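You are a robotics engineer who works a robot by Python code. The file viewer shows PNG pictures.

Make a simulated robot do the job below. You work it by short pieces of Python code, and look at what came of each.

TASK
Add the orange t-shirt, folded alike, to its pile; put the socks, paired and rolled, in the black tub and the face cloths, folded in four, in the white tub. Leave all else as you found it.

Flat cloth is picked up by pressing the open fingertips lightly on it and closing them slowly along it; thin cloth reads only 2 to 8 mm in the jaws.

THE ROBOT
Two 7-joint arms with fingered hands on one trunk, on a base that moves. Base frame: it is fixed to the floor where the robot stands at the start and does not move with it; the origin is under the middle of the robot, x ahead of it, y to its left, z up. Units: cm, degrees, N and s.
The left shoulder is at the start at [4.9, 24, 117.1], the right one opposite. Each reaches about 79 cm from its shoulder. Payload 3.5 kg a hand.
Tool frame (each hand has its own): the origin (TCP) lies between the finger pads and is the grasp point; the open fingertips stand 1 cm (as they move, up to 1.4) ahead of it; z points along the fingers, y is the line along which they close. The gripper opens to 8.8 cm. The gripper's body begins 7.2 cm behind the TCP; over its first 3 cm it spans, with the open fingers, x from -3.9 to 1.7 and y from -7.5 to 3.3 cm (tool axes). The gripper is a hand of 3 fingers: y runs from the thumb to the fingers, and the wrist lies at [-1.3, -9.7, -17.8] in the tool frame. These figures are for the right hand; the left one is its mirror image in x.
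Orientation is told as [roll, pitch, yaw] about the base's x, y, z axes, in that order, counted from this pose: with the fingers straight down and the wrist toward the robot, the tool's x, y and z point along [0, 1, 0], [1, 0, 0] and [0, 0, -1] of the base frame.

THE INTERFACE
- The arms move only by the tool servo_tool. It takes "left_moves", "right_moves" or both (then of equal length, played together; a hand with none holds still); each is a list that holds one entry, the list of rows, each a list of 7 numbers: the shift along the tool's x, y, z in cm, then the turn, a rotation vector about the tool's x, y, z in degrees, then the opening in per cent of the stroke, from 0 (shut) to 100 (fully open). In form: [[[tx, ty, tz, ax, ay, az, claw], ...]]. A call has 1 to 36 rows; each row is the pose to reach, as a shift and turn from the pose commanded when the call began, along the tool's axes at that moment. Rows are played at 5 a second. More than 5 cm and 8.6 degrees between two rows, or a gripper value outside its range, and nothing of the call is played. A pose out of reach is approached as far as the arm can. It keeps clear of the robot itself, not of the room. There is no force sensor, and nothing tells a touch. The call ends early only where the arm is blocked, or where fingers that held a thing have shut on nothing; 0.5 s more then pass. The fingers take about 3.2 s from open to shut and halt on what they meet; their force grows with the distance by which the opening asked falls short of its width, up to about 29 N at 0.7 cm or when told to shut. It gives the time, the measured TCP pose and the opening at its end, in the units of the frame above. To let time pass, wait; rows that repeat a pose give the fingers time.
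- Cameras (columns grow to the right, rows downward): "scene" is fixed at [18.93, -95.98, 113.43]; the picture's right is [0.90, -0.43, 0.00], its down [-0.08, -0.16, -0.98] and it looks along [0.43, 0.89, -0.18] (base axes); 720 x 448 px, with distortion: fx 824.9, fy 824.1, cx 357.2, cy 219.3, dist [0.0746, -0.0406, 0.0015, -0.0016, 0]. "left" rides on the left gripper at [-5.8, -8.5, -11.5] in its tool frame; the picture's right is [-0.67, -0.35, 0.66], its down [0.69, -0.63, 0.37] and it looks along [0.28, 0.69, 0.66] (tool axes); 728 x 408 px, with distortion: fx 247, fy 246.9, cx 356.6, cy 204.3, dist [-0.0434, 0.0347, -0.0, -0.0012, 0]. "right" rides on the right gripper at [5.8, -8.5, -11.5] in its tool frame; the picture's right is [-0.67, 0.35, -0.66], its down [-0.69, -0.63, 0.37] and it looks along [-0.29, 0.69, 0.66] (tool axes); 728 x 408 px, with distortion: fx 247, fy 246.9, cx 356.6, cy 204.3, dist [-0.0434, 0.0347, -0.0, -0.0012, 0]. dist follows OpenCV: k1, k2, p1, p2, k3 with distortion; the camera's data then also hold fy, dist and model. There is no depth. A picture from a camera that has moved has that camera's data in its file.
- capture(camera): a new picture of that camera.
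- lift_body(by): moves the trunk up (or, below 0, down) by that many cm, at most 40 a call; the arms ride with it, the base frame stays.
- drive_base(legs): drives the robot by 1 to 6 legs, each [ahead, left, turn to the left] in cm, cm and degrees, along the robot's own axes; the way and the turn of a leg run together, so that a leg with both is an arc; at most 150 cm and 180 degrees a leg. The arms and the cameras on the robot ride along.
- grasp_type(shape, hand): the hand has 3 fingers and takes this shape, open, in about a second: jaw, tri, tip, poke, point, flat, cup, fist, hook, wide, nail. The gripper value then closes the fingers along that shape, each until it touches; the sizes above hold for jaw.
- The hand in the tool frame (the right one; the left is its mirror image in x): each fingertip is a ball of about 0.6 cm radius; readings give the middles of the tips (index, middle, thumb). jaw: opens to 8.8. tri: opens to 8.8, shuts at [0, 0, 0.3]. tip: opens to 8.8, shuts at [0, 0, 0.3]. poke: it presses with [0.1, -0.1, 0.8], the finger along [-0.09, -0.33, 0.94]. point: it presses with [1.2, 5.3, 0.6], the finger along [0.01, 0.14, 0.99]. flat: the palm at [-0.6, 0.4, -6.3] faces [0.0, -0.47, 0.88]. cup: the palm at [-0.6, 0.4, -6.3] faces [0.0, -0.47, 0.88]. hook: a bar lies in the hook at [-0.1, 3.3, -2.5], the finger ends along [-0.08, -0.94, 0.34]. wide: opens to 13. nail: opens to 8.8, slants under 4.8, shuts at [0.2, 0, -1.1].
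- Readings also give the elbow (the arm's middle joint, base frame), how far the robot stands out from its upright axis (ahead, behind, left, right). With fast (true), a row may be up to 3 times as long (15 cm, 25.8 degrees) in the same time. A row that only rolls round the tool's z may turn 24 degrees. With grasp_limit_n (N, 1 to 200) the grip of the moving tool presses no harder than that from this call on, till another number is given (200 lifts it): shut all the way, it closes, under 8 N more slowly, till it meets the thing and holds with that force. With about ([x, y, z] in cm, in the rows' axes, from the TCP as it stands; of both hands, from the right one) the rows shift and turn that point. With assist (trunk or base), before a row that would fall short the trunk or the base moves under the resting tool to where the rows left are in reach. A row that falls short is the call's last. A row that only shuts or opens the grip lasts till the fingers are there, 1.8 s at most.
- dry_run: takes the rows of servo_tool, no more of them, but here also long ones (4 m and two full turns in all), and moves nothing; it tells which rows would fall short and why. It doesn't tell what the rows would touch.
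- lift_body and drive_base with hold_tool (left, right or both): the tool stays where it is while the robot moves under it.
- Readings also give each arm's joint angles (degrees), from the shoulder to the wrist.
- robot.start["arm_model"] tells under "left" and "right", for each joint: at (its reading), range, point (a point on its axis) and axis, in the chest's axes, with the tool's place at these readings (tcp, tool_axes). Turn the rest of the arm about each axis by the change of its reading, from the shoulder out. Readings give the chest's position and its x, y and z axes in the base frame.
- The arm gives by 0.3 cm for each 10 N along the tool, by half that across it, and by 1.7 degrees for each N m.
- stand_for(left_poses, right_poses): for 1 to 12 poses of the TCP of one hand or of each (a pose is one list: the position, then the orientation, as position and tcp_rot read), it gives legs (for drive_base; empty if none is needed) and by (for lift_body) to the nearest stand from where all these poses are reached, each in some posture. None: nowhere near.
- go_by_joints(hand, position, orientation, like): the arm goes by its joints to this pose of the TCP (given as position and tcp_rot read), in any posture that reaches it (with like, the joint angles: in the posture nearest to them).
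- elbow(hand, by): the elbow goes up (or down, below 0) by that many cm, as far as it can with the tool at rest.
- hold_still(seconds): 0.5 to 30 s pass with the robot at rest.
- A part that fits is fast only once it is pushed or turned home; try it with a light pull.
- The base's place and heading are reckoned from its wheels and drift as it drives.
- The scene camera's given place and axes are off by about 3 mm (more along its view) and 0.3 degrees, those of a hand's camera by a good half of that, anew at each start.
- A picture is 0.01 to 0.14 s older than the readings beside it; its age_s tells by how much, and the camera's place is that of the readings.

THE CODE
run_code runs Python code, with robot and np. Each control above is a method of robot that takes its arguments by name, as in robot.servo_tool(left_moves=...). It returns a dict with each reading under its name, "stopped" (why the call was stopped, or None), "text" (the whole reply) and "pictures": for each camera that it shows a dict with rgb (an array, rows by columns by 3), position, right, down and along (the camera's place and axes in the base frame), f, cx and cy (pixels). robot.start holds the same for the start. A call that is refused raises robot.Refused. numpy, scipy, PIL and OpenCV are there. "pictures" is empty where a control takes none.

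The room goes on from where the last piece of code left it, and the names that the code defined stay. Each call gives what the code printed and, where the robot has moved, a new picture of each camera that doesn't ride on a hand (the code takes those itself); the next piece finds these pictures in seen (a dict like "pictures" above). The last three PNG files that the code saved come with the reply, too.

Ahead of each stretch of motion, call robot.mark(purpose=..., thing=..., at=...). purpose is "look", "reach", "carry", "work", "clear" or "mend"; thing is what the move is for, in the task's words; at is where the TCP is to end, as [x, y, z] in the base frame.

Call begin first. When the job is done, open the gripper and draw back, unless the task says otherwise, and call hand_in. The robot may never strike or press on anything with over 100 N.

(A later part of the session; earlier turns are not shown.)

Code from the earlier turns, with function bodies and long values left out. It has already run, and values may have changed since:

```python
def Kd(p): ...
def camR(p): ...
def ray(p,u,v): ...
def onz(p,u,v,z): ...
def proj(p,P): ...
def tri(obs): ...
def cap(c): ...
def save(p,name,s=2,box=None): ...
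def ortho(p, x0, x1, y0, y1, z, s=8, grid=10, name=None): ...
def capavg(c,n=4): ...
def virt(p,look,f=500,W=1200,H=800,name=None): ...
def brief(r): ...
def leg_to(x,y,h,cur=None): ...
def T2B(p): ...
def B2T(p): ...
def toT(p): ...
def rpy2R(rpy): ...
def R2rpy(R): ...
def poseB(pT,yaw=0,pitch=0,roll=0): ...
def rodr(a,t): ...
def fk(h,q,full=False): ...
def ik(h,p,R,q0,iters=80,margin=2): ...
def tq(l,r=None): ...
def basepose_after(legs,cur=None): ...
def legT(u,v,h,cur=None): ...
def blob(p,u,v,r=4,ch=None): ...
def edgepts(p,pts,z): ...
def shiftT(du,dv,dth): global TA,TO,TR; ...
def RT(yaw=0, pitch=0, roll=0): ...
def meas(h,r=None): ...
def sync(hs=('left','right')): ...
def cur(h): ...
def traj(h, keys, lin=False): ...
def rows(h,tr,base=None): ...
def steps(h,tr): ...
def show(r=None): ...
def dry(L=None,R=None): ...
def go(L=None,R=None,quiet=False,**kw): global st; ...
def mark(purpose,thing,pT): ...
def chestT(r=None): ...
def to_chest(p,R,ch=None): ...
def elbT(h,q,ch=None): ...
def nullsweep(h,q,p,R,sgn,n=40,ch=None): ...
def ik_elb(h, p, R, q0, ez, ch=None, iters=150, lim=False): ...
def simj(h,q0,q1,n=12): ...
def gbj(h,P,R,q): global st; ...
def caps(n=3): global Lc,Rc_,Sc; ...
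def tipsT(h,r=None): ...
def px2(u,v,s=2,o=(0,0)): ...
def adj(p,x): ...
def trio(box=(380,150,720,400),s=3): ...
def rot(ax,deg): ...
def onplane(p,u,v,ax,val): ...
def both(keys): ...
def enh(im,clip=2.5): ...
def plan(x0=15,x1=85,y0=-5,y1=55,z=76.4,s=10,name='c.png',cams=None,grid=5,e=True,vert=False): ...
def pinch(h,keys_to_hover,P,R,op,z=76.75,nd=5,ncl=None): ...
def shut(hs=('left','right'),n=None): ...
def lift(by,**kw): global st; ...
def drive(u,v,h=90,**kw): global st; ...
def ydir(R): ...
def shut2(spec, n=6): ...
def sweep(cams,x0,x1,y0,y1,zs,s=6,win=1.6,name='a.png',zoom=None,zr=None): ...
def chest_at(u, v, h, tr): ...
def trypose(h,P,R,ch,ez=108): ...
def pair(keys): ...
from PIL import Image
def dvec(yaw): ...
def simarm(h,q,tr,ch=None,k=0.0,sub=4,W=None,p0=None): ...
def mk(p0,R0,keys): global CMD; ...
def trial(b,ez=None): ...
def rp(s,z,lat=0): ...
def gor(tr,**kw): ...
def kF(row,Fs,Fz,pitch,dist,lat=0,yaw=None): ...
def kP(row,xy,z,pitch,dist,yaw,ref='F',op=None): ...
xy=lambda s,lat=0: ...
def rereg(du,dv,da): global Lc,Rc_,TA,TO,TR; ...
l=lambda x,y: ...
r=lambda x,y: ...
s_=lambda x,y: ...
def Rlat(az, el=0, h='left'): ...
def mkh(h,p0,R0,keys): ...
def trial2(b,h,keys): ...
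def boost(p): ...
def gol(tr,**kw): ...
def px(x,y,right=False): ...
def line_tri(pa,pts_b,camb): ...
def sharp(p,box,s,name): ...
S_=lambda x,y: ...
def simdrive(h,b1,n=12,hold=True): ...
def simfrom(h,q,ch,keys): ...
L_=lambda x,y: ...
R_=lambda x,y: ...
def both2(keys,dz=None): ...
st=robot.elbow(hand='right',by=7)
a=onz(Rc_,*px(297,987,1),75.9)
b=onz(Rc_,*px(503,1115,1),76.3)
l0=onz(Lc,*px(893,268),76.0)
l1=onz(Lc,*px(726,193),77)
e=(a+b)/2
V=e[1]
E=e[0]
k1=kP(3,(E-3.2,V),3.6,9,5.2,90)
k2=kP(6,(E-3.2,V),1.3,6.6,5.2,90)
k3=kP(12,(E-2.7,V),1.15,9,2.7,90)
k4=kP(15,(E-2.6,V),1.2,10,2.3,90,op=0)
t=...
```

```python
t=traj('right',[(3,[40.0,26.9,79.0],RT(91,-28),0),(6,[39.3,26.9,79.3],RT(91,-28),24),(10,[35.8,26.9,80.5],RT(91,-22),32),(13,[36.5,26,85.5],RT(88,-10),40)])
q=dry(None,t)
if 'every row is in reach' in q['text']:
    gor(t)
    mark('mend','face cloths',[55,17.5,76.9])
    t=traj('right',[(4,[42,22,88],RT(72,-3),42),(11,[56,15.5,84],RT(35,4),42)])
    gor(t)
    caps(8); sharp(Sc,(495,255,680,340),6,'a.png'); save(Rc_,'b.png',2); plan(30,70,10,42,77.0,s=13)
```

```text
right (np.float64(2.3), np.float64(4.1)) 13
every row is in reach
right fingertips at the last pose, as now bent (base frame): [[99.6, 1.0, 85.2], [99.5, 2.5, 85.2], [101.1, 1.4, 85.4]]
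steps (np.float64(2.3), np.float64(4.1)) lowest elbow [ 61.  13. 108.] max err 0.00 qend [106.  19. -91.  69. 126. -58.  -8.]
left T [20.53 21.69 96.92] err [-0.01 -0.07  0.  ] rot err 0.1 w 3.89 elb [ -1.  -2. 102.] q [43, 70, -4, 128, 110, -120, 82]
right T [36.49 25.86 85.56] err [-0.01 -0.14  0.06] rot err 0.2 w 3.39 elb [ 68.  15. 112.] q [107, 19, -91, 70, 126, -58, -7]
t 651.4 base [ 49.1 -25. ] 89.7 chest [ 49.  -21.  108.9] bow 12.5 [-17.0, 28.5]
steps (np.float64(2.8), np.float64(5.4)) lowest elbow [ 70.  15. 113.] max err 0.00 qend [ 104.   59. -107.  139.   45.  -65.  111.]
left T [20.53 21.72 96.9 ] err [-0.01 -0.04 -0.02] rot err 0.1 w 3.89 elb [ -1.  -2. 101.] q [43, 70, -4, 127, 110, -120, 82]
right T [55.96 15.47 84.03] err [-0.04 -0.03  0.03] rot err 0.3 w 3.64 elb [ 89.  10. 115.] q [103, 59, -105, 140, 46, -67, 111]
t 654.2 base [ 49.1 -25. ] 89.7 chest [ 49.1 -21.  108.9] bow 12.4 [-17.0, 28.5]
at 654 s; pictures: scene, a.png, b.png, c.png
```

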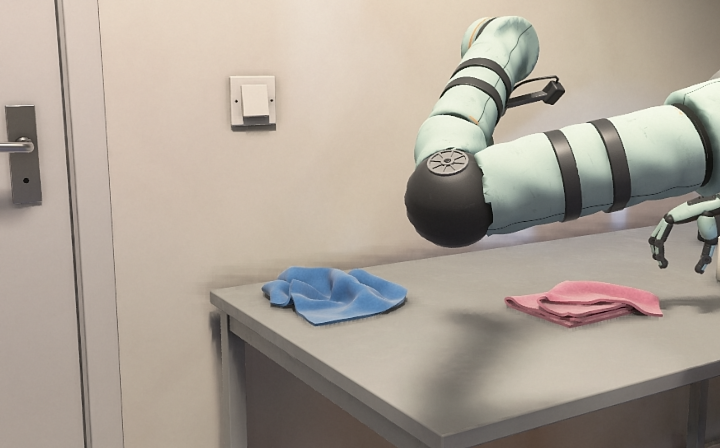

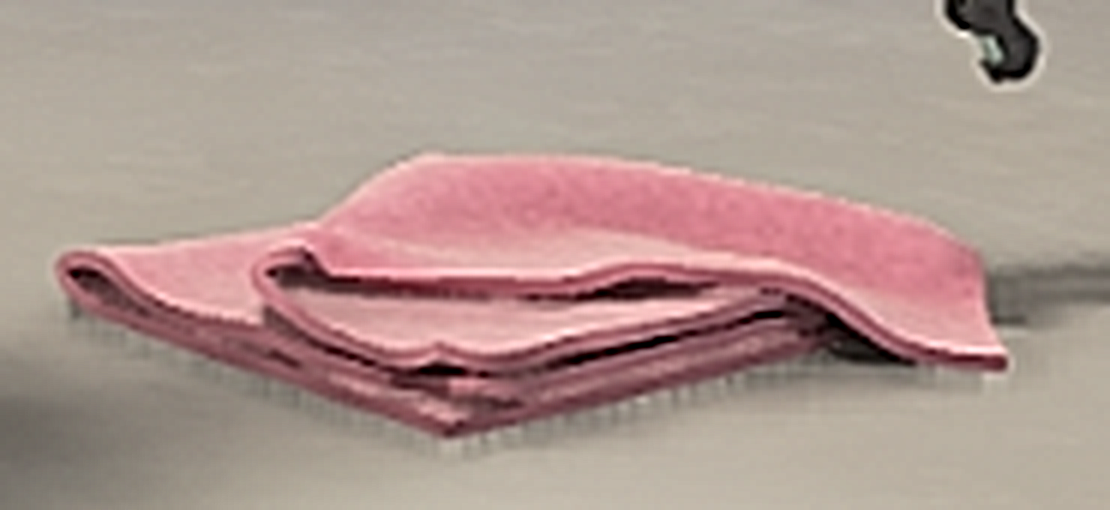

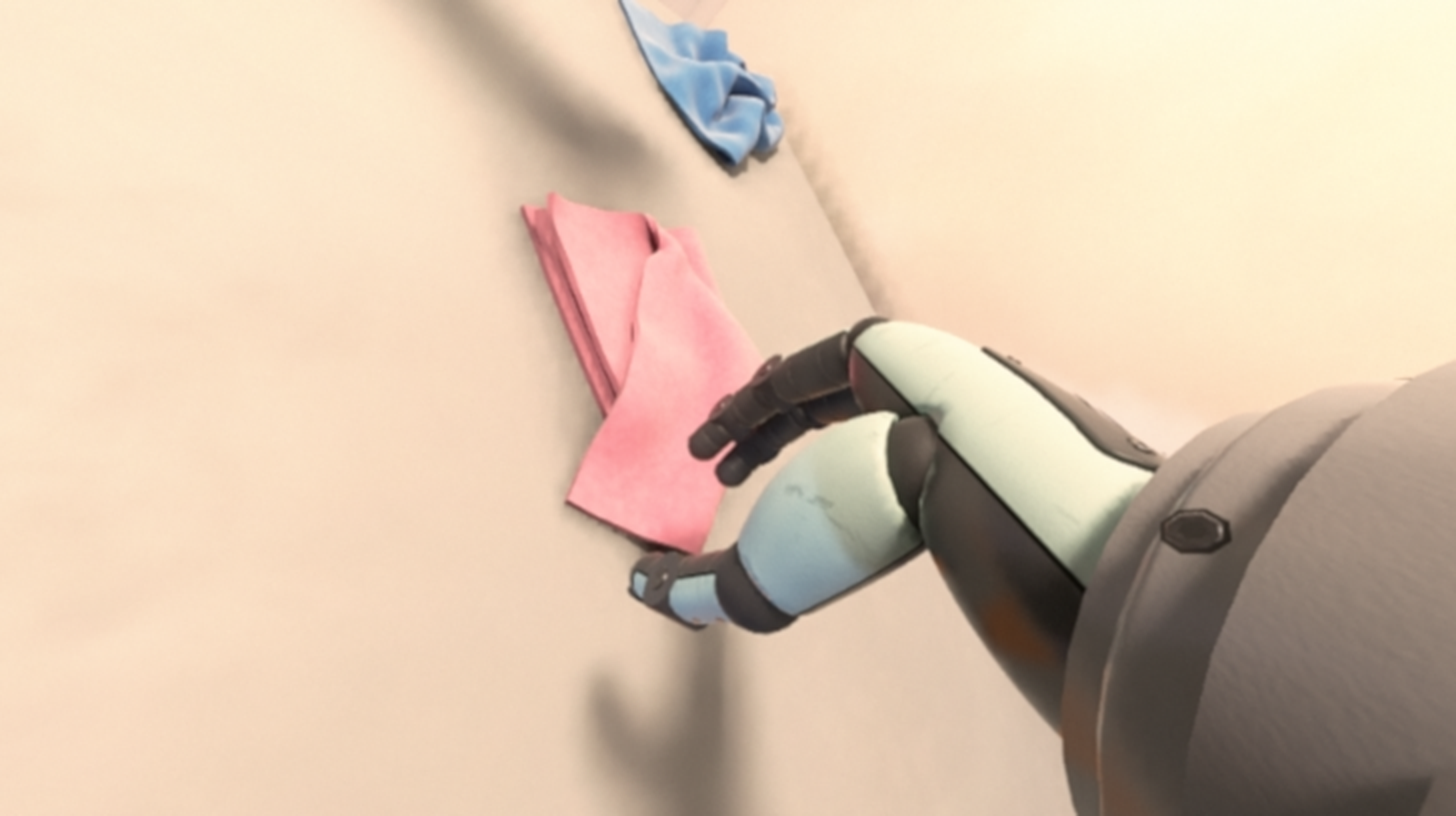

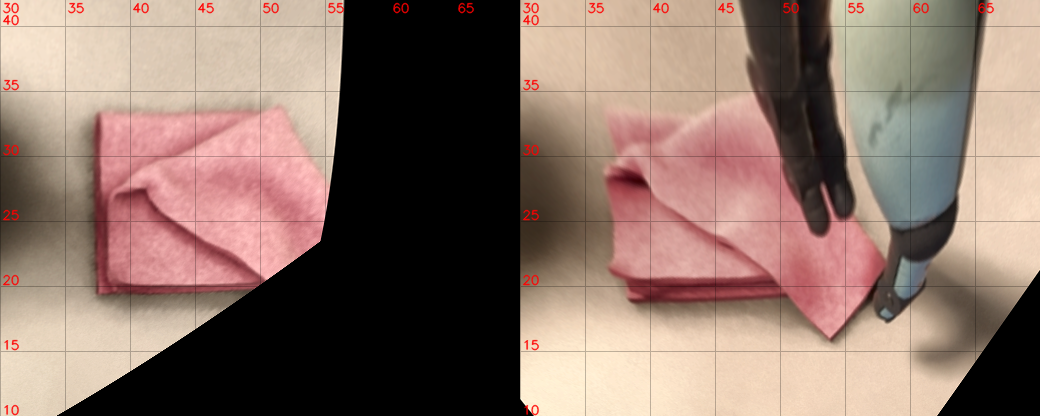

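```python
K=tri([(Rc_,567/2,502/2),(Sc,495+1006/6,255+360/6)]); print(K)
P=np.array([54.7,17.55,76.9]); Rm=RT(30,2)
t=traj('right',[(3,P+[0.3,-0.5,2.6],Rm,40),(5,P,Rm,40),(12,P,Rm,0),(13,P,Rm,0),(15,P+[-0.2,0.2,1.8],Rm,0),(19,[52.5,18.8,83],RT(28,10),0)],lin=True)
q=dry(None,t)
if 'every row is in reach' in q['text']:
    gor(t,grasp_limit_n=12); print(tipsT('right').round(1))
    caps(8); sharp(Sc,(495,235,700,340),5,'a.png'); Image.fromarray(np.vstack([Lc['rgb'],Rc_['rgb']])).resize((1092,1224),Image.LANCZOS).save('b.png')
```

```text
(array([53.90599516, 16.28778865, 76.24066008]), array([0.06, 0.06]))
right (np.float64(1.6), np.float64(2.1)) 19
every row is in reach
right fingertips at the last pose, as now bent (base frame): [[115.0, -3.2, 83.1], [116.2, -2.5, 83.1], [117.8, -7.1, 82.4]]
steps (np.float64(1.6), np.float64(2.1)) lowest elbow [ 86.  12. 109.] max err 0.00 qend [  98.   50. -102.  133.   43.  -76.  122.]
left T [20.52 21.7  96.93] err [-0.02 -0.06  0.01] rot err 0.0 w 3.89 elb [ -1.  -2. 102.] q [43, 70, -4, 128, 110, -120, 82]
right T [52.51 18.76 83.06] err [ 0.01 -0.04  0.06] rot err 0.2 w 0.73 elb [ 85.  12. 112.] q [99, 51, -102, 134, 43, -77, 122]
t 659.7 base [ 49.1 -25. ] 89.7 chest [ 49.1 -21.  108.8] bow 12.5 [-17.0, 28.5]
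[[51.6 19.3 82.9]
 [52.9 19.8 83. ]
 [52.7 18.3 82.9]]
at 660 s; pictures: scene, a.png, b.png
```

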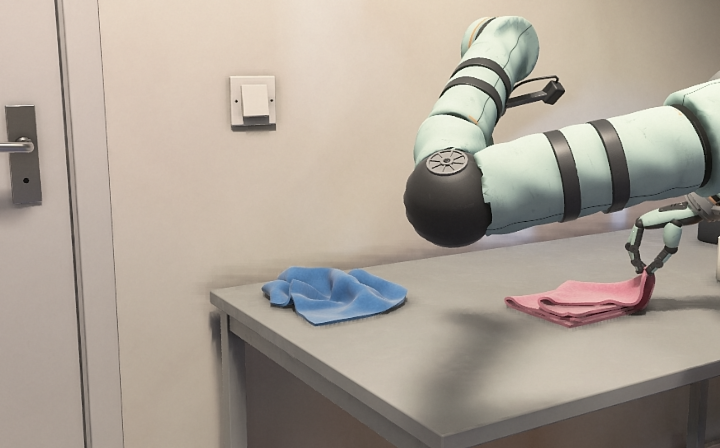

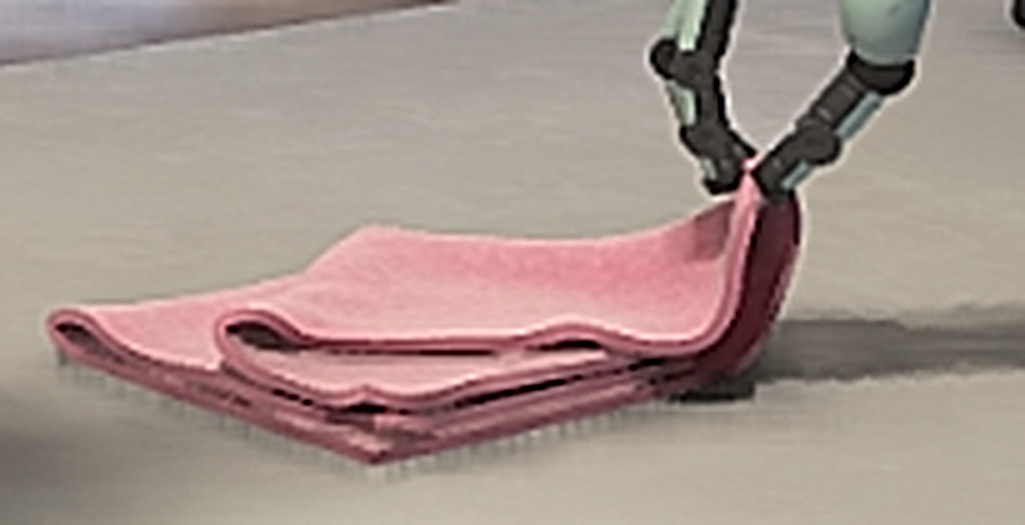

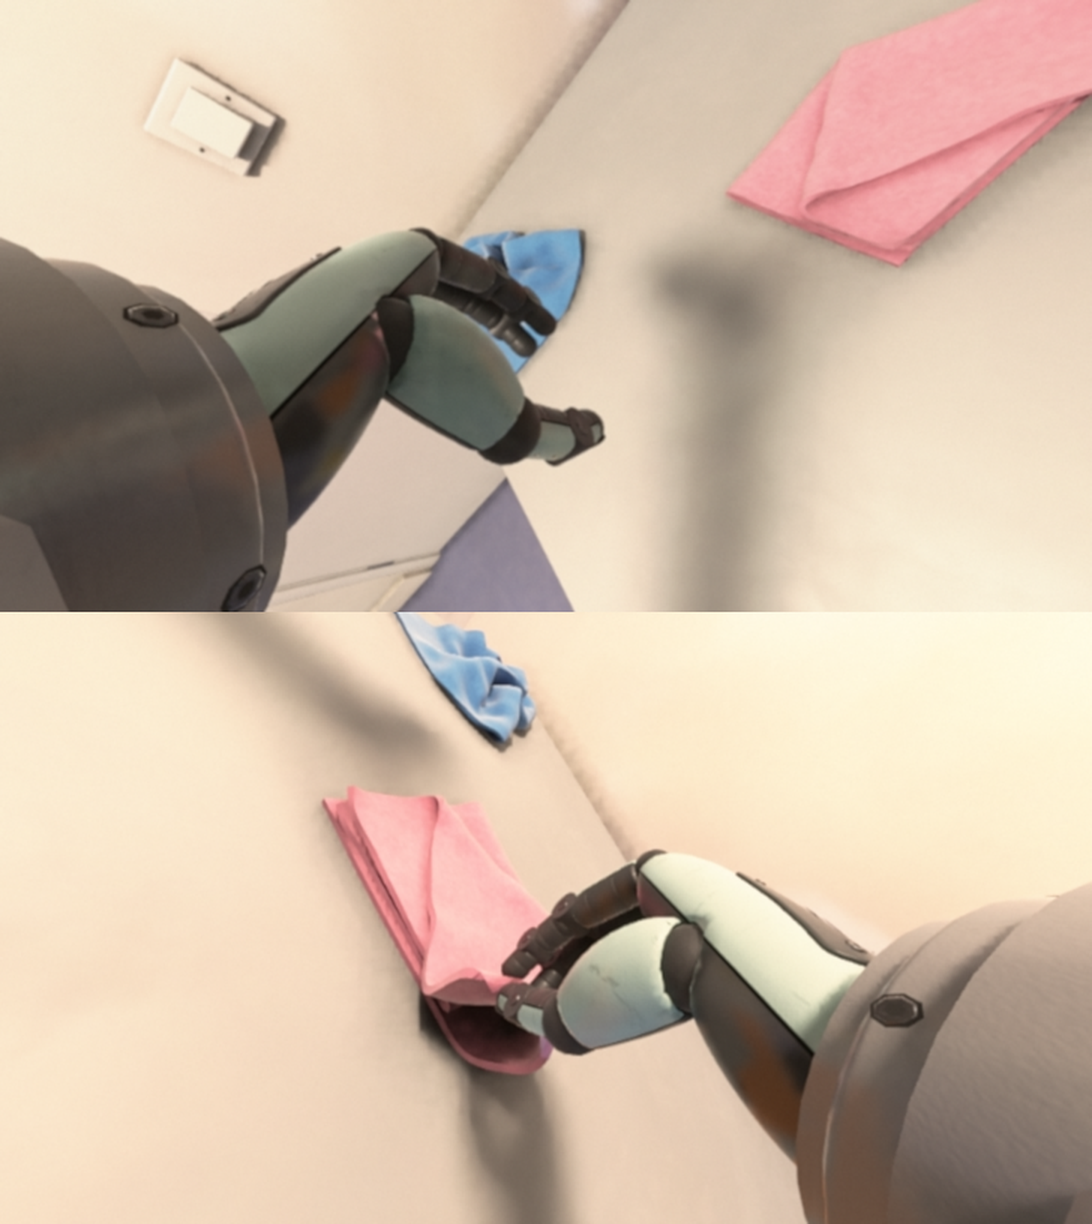

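```python
R=traj('right',[(6,[51.5,20,88.6],RT(28,12),0),(12,None,None,0)])
k=kP(12,(40.2,20.0),5.5,36,4.0,-42,'T')
L=traj('left',[(6,[32,20,90],RT(-25,15),38),k])
for h,t in (('left',L),('right',R)):
    x=simarm(h,st[h+'_joint angles'],t)[-1]; print(h,x[0].round(0),x[1].round(0),round(x[2],2),x[3].round(0))
q=dry(L,R)
if 'every row is in reach' in q['text']:
    go(L,R)
    caps(8); sharp(Sc,(495,205,700,340),5,'a.png'); Image.fromarray(np.vstack([Lc['rgb'],Rc_['rgb']])).resize((1092,1224),Image.LANCZOS).save('b.png')
```

```text
left [ 13.  29. -20. 130.  46. -50.  11.] [ 12. -13.  81.] 0.0 [28.  8. 91.]
right [106.  53. -98. 134.  52. -75. 120.] [ 85.  12. 115.] 0.0 [ 59.   9. 104.]
left (np.float64(2.4), np.float64(4.5)) 12
right (np.float64(1.4), np.float64(0.3)) 12
every row is in reach
left fingertips at the last pose, as now bent (base frame): [[107.1, -1.8, 84.1], [106.0, -0.9, 84.1], [104.0, -4.7, 81.2]]
right fingertips at the last pose, as now bent (base frame): [[114.6, -3.5, 88.5], [116.0, -2.8, 88.5], [115.7, -4.3, 88.4]]
left T [41.25 21.   82.86] err [ 0.08 -0.07  0.09] rot err 0.3 w 2.86 elb [ 11. -13.  82.] q [13, 31, -21, 130, 44, -49, 14]
right T [51.5  19.94 88.63] err [-0.   -0.06  0.03] rot err 0.3 w 0.73 elb [ 85.  12. 115.] q [106, 53, -98, 134, 52, -76, 120]
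t 662.9 base [ 49.1 -25. ] 89.7 chest [ 49.1 -21.1 109. ] bow 12.4 [-17.0, 28.5]
at 663 s; pictures: scene, a.png, b.png
```

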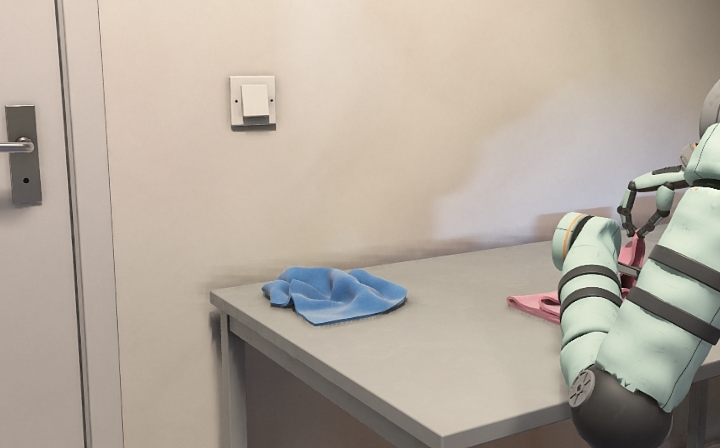

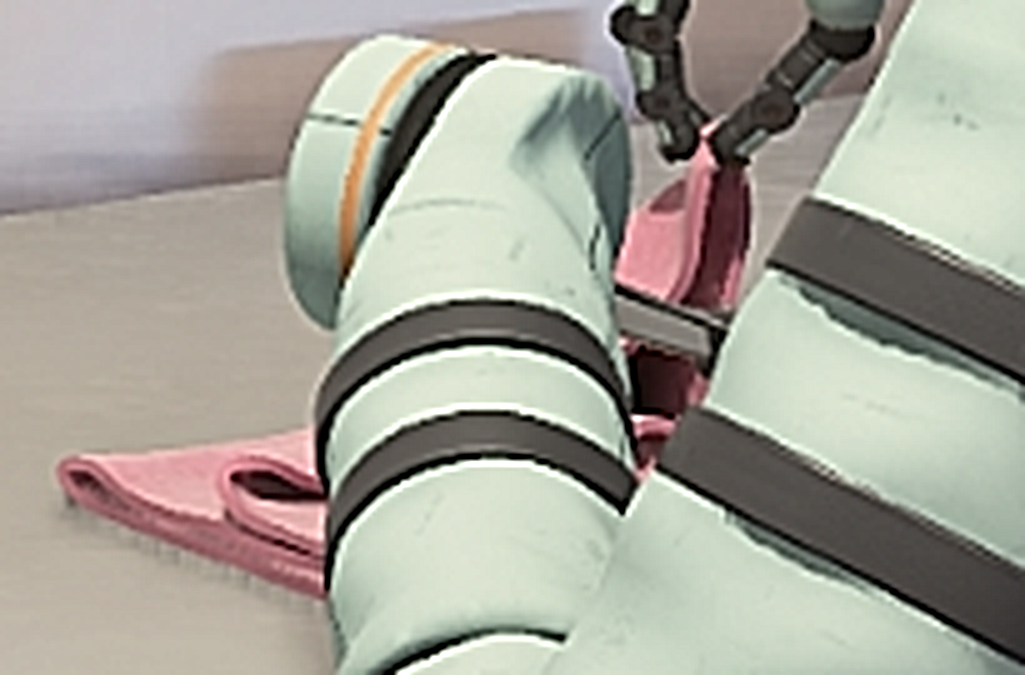

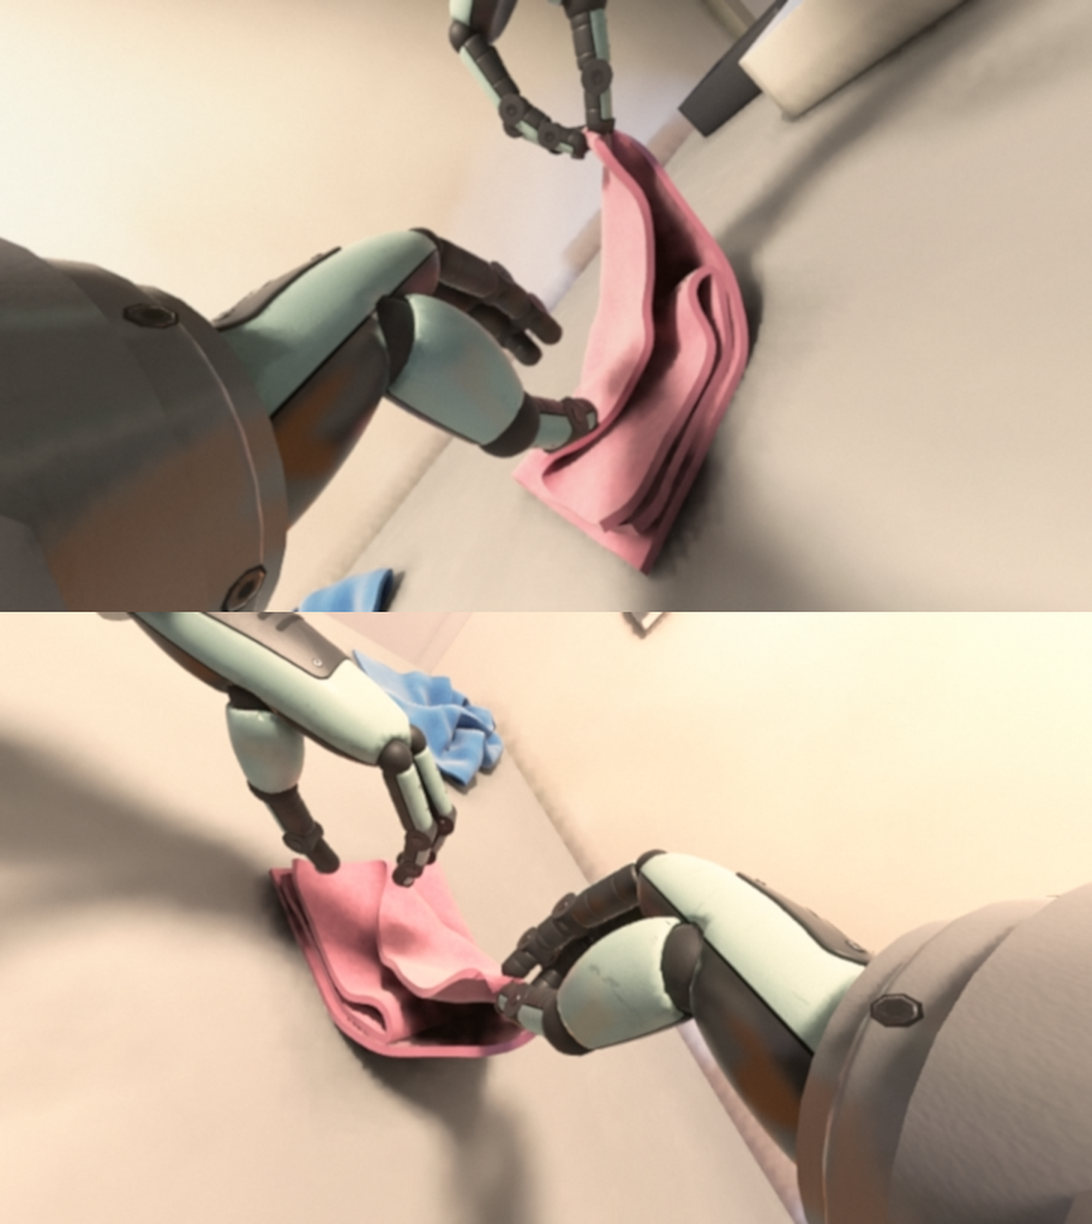

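```python
L_=lambda x,y:(Lc,x/1.5,y/1.5); R_=lambda x,y:(Rc_,x/1.5,(y-612)/1.5)
Rl=[(386,862),(383,890),(379,925),(383,955),(398,978),(420,993),(445,985),(462,974),(485,976),(500,985)]
prev=np.array([51.5,20,89.2]); s=0
for p in [(592,138),(620,168),(645,200),(650,260),(650,330),(640,375),(615,412),(580,445),(552,465),(545,480)]:
    P,e=line_tri(L_(*p),Rl,R_); s+=np.linalg.norm(P-prev); prev=P; print(p,P,e,round(s,1))
Cl=[(300,862),(305,900),(320,950),(338,990),(365,1003),(390,1025)]
for p in [(610,522),(650,470),(690,405),(712,345),(695,300)]: print('C',line_tri(L_(*p),Cl,R_))
sharp(Lc,(320,70,520,400),3,'a.png'); sharp(Rc_,(160,130,380,320),5,'b.png')
```

```text
(592, 138) [46.9 16.1 88. ] 0.0 6.1
(620, 168) [47.5 16.7 86.5] 0.0 7.9
(645, 200) [48.6 17.9 84.8] 0.0 10.2
(650, 260) [48.1 19.6 82.6] 0.0 13.1
(650, 330) [46.6 21.5 79.9] 0.0 16.7
(640, 375) [45.  22.7 78.5] 0.01 19.1
(615, 412) [43.  23.8 78.1] 0.01 21.4
(580, 445) [40.8 25.1 78.2] 0.02 24.0
(552, 465) [39.3 26.  78.5] 0.0 25.8
(545, 480) [38.5 26.7 78.1] 0.01 26.9
C (array([38.2, 20.6, 77.6]), np.float64(0.02))
C (array([40.7, 20. , 77.5]), np.float64(0.01))
C (array([43.9, 19.5, 77.5]), np.float64(0.0))
C (array([46.7, 19.1, 78.1]), np.float64(0.0))
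C (array([46.4, 17.6, 80.8]), np.float64(0.01))
at 663 s; pictures: a.png, b.png
```

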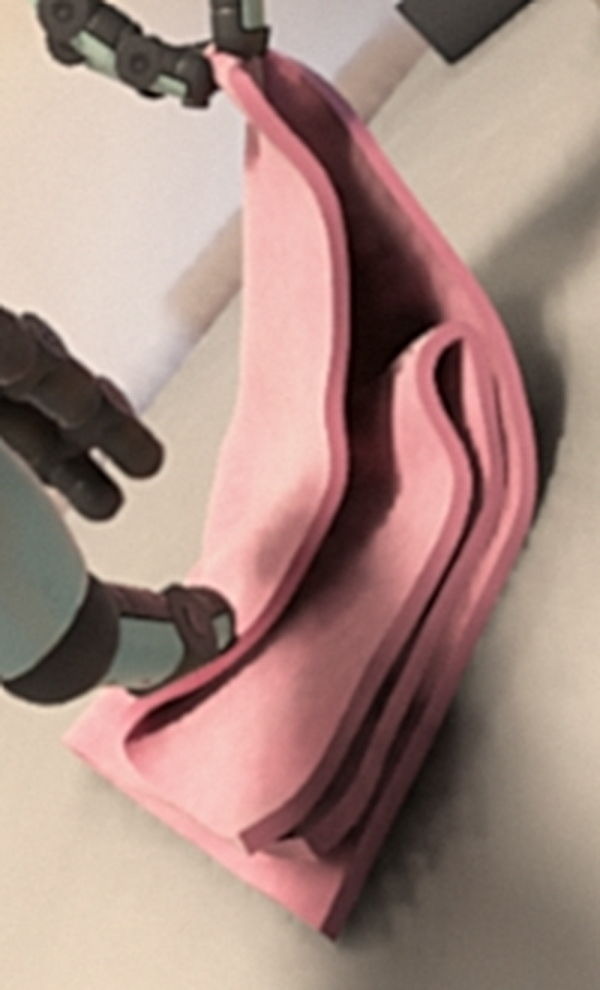

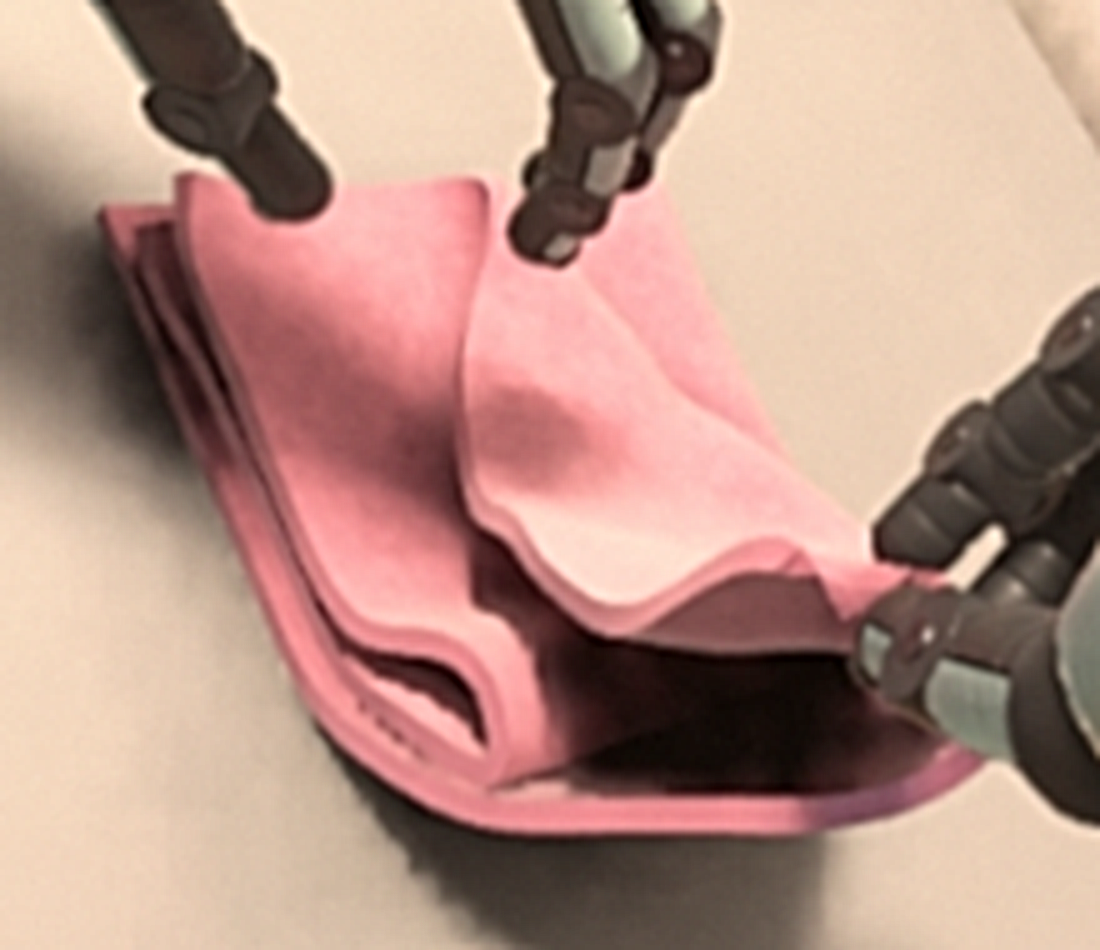

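```python
Y=-40
k0=kP(4,(44.2,20.6),2.45,36,4.0,Y,'T')
k1=kP(8,(46.2,23.0),2.45,36,4.0,Y,'T')
k2=kP(10,(46.4,23.3),3.2,36,3.6,Y,'T')
t=traj('left',[k0,k1,k2],lin=True)
gol(t); print(tipsT('left').round(1))
caps(6); sharp(Lc,(300,120,500,360),4,'a.png'); sharp(Rc_,(160,130,380,320),5,'b.png')
```

```text
steps (np.float64(1.3), np.float64(0.5)) lowest elbow [ 18. -11.  79.] max err 0.00 qend [ 19.  18. -26. 119.  33. -49.  12.]
left T [47.29 24.23 80.45] err [ 0.07 -0.05  0.1 ] rot err 0.2 w 2.07 elb [ 18. -11.  79.] q [18, 17, -25, 120, 33, -50, 12]
right T [51.53 19.94 88.62] err [ 0.03 -0.06  0.02] rot err 0.3 w 0.73 elb [ 85.  12. 115.] q [106, 53, -98, 134, 52, -76, 120]
t 665.4 base [ 49.1 -25. ] 89.7 chest [ 49.2 -21.  108.9] bow 12.4 [-17.0, 28.5]
[[48.5 24.9 81.1]
 [47.6 25.9 81.2]
 [46.8 23.5 79.8]]
at 666 s; pictures: scene, a.png, b.png
```

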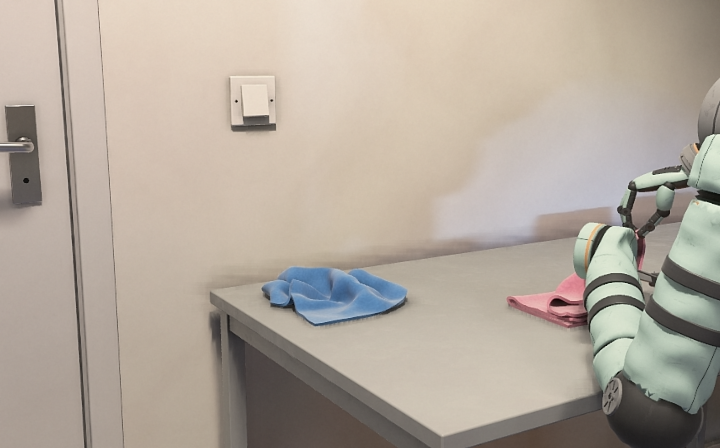

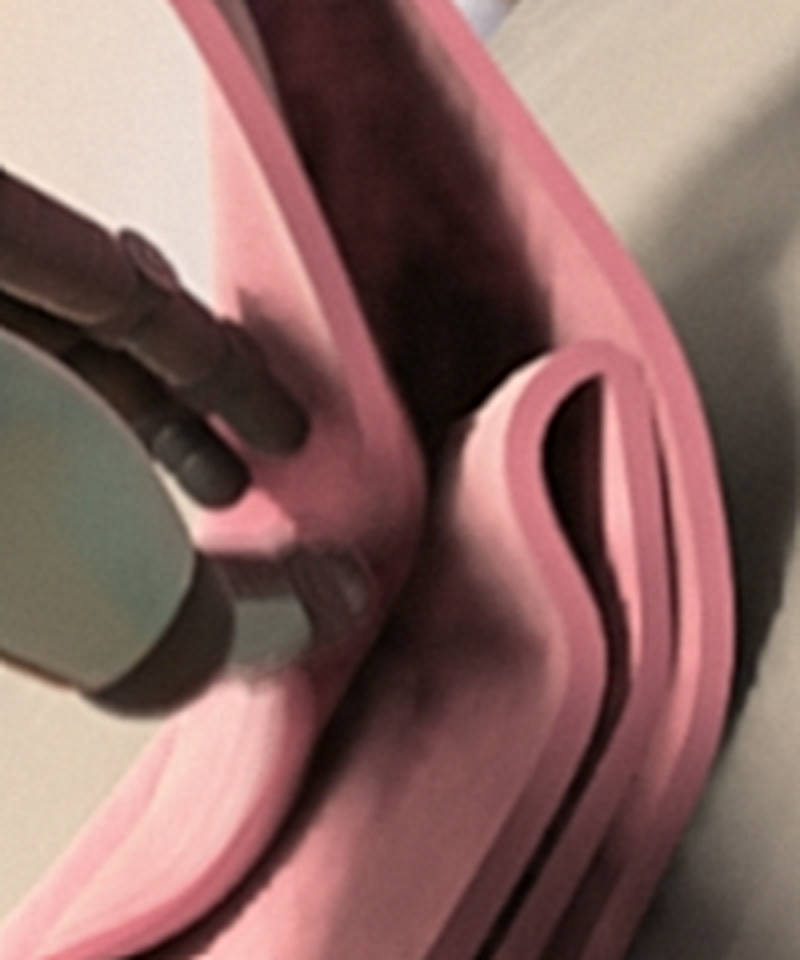

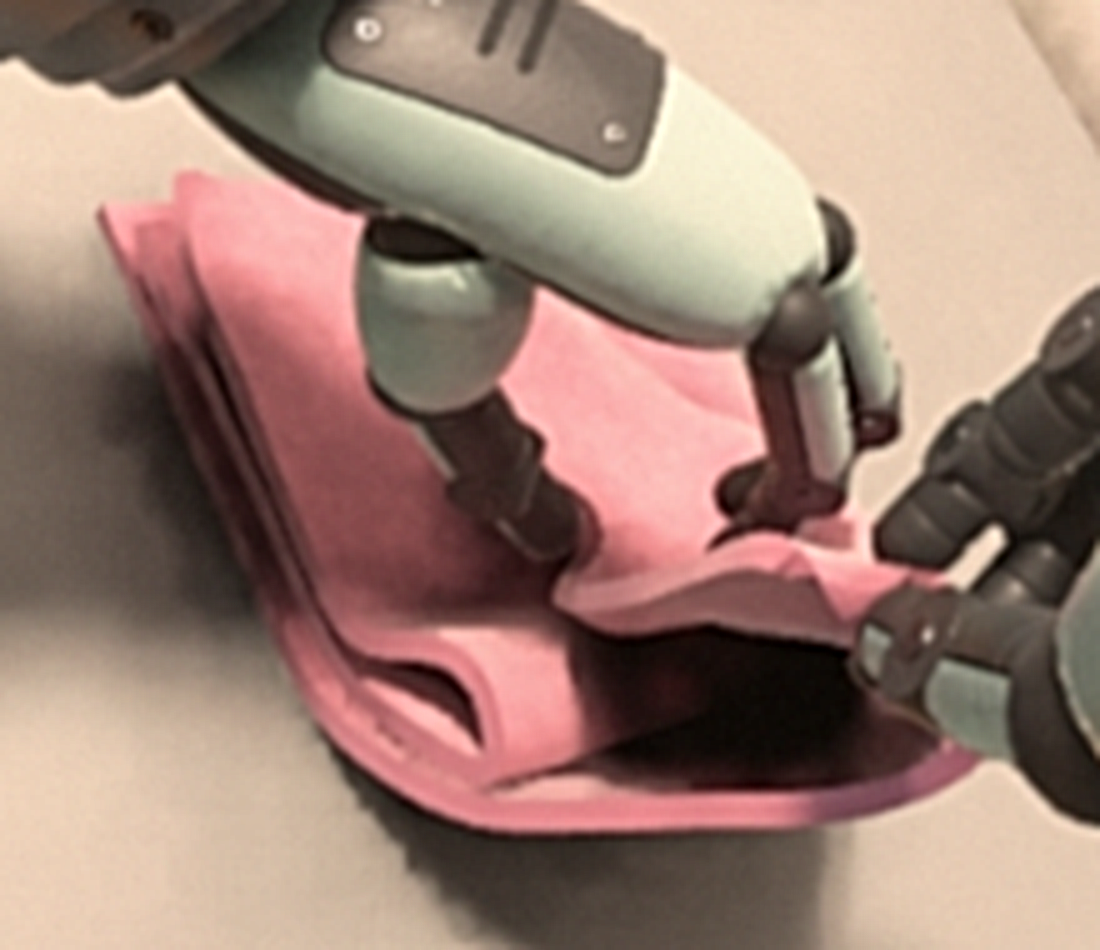

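```python
p,Rm=cur('left')
t=traj('left',[(4,p+[0,0,-0.3],Rm,0),(5,None,None,0)],lin=True)
go(t,None,grasp_limit_n=10); print(tipsT('left').round(1))
caps(6); sharp(Lc,(300,120,500,360),4,'a.png'); sharp(Rc_,(160,130,380,320),5,'b.png')
L=traj('left',[(5,[44,28,82],RT(-50,30),0),(12,[39.8,32,80],RT(-65,25),0)])
R=traj('right',[(5,[48.5,20.5,86],RT(22,12),0),(12,[42,21,81.5],RT(10,15),0)])
for h,t in (('left',L),('right',R)):
    for x in simarm(h,st[h+'_joint angles'],t)[3::4]: print(h,x[0].round(0),x[1].round(0),round(x[2],2),x[3].round(0))
```

```text
left T [47.31 24.17 80.19] err [ 0.09 -0.11  0.14] rot err 0.2 w 0.92 elb [ 18. -11.  79.] q [18, 17, -26, 119, 33, -49, 12]
right T [51.53 19.94 88.63] err [ 0.03 -0.06  0.03] rot err 0.3 w 0.73 elb [ 85.  12. 115.] q [106, 53, -98, 134, 52, -76, 120]
t 667.4 base [ 49.1 -25. ] 89.7 chest [ 49.2 -21.  108.9] bow 12.4 [-17.0, 28.5]
[[48.1 24.3 80.5]
 [47.  25.3 80.5]
 [47.2 24.  80.2]]
left [ 30.  30. -25. 114.  55. -51.   9.] [13. -4. 84.] 0.0 [31. 17. 92.]
left [ 38.  40. -29. 104.  78. -48.  -7.] [10. -0. 88.] 0.0 [27. 22. 93.]
left [ 44.  41. -30.  91. 101. -53. -28.] [ 9.  2. 90.] 0.0 [24. 26. 92.]
right [104.  44. -98. 129.  53. -84. 128.] [ 81.  14. 113.] 0.0 [ 56.   9. 102.]
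right [102.  34. -98. 122.  56. -94. 138.] [ 77.  15. 111.] 0.0 [51.  8. 99.]
right [  99.   22.  -98.  112.   60. -103.  148.] [ 71.  15. 108.] 0.0 [46.  7. 96.]
at 667 s; pictures: scene, a.png, b.png
```

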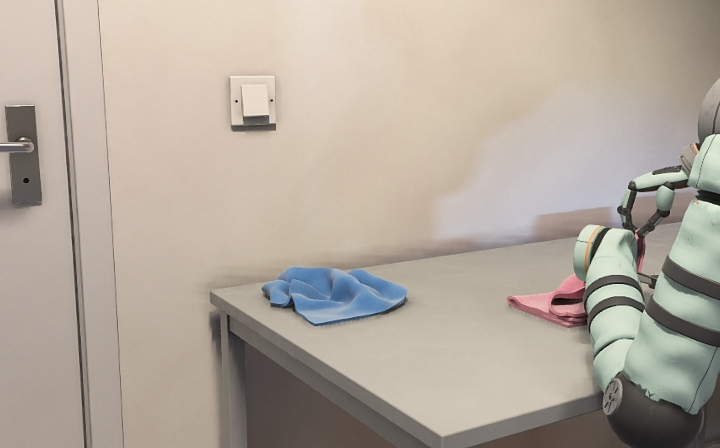

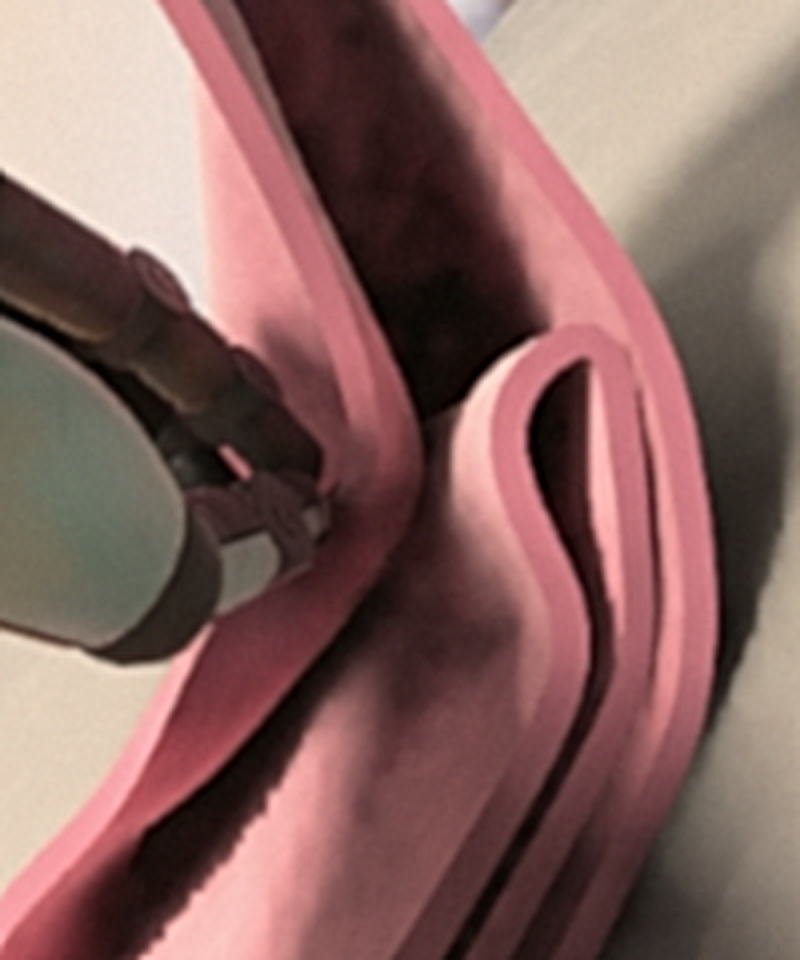

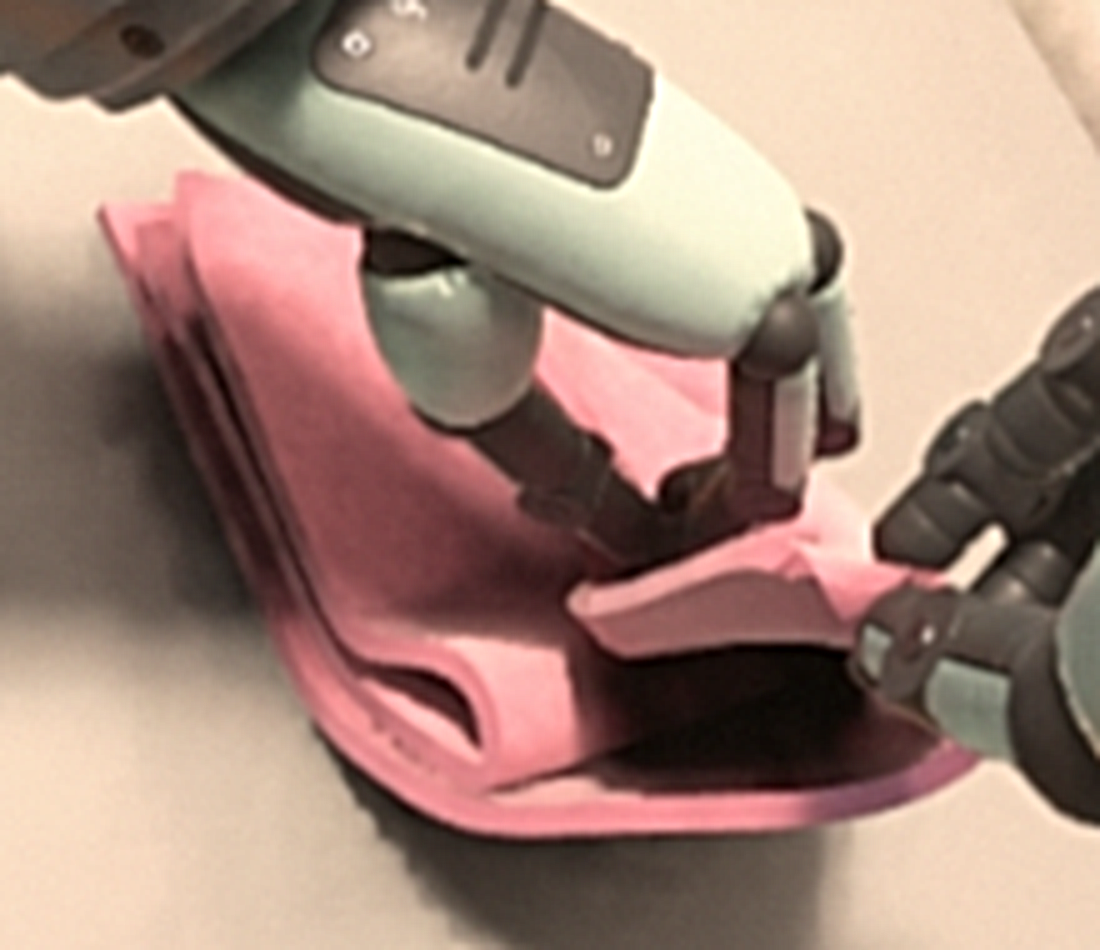

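```python
L=traj('left',[(5,[44,29,82],RT(-55,30),0),(10,[41,34,81],RT(-75,25),0)])
R=traj('right',[(5,[47.5,21.5,86],RT(22,12),0),(10,[42.8,23.8,83],RT(14,14),0)])
q=dry(L,R)
if 'every row is in reach' in q['text']:
    go(L,R)
    caps(6); sharp(Sc,(480,215,700,340),5,'a.png'); Image.fromarray(np.vstack([Lc['rgb'],Rc_['rgb']])).resize((1092,1224),Image.LANCZOS).save('b.png')
```

```text
left (np.float64(1.3), np.float64(4.1)) 10
right (np.float64(1.3), np.float64(1.6)) 10
every row is in reach
left fingertips at the last pose, as now bent (base frame): [[105.4, 9.5, 81.3], [105.1, 10.8, 81.3], [104.5, 9.6, 81.2]]
right fingertips at the last pose, as now bent (base frame): [[105.9, 0.3, 82.9], [107.4, 0.6, 83.0], [106.8, -0.9, 82.8]]
time: 669.0
left_position: [107.21, 5.67, 82.02]
left_tcp_rot: [0.2, -29.2, 33.4]
left_grip_width: 0.0
left_shape: jaw
left_fingertips: [[-0.5, 0.4, 0.24], [0.86, 0.22, 0.33], [0.11, -0.16, 0.21]]
left_joint angles: [39.8, 39.7, -30.3, 104.5, 79.1, -46.2, -7.7]
left_elbow: [74.4, -25.0, 88.1]
right_position: [110.68, -2.2, 85.49]
right_tcp_rot: [-0.1, -12.5, 112.6]
right_grip_width: 0.73
right_shape: jaw
right_fingertips: [[0.58, 0.83, 0.36], [-0.86, 0.7, 0.2], [0.08, -0.53, 0.11]]
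right_joint angles: [104.1, 38.2, -97.9, 123.7, 55.2, -86.7, 131.4]
right_elbow: [142.7, -8.5, 112.6]
left joints allow a turn about the tool's z of: [240.0, -90.0]
right joints allow a turn about the tool's z of: [30.0, -150.0]
trunk travel left (down, up): [-16.9, 28.5]
robot x, y, heading: [114.73, -48.91, 91.7]
stands out: [57.0, 26.0, 47.0, 36.0]
chest position: [114.51, -44.77, 108.86]
chest axes: [[-0.0283, 0.9757, -0.2172], [-0.9996, -0.0293, -0.0012], [-0.0075, 0.217, 0.9761]]
stopped in row 6 (left hand): the held thing left the tool; the commanded pose is now the measured one
STOPPED: stopped in row 6 (left hand): the held thing left the tool; the commanded pose is now the measured one
left T [43.47 29.76 82.02] err [ 2.47 -4.24  1.02] rot err 17.0 w 0.0 elb [10.  0. 88.] q [40, 40, -30, 104, 79, -46, -8]
right T [46.67 21.77 85.49] err [ 3.87 -2.03  2.49] rot err 6.8 w 0.73 elb [ 78.  14. 113.] q [104, 38, -98, 124, 55, -87, 131]
t 669.0 base [ 49.1 -25. ] 89.7 chest [ 49.  -20.9 108.9] bow 12.5 [-16.9, 28.5]
at 669 s; pictures: scene, a.png, b.png
```

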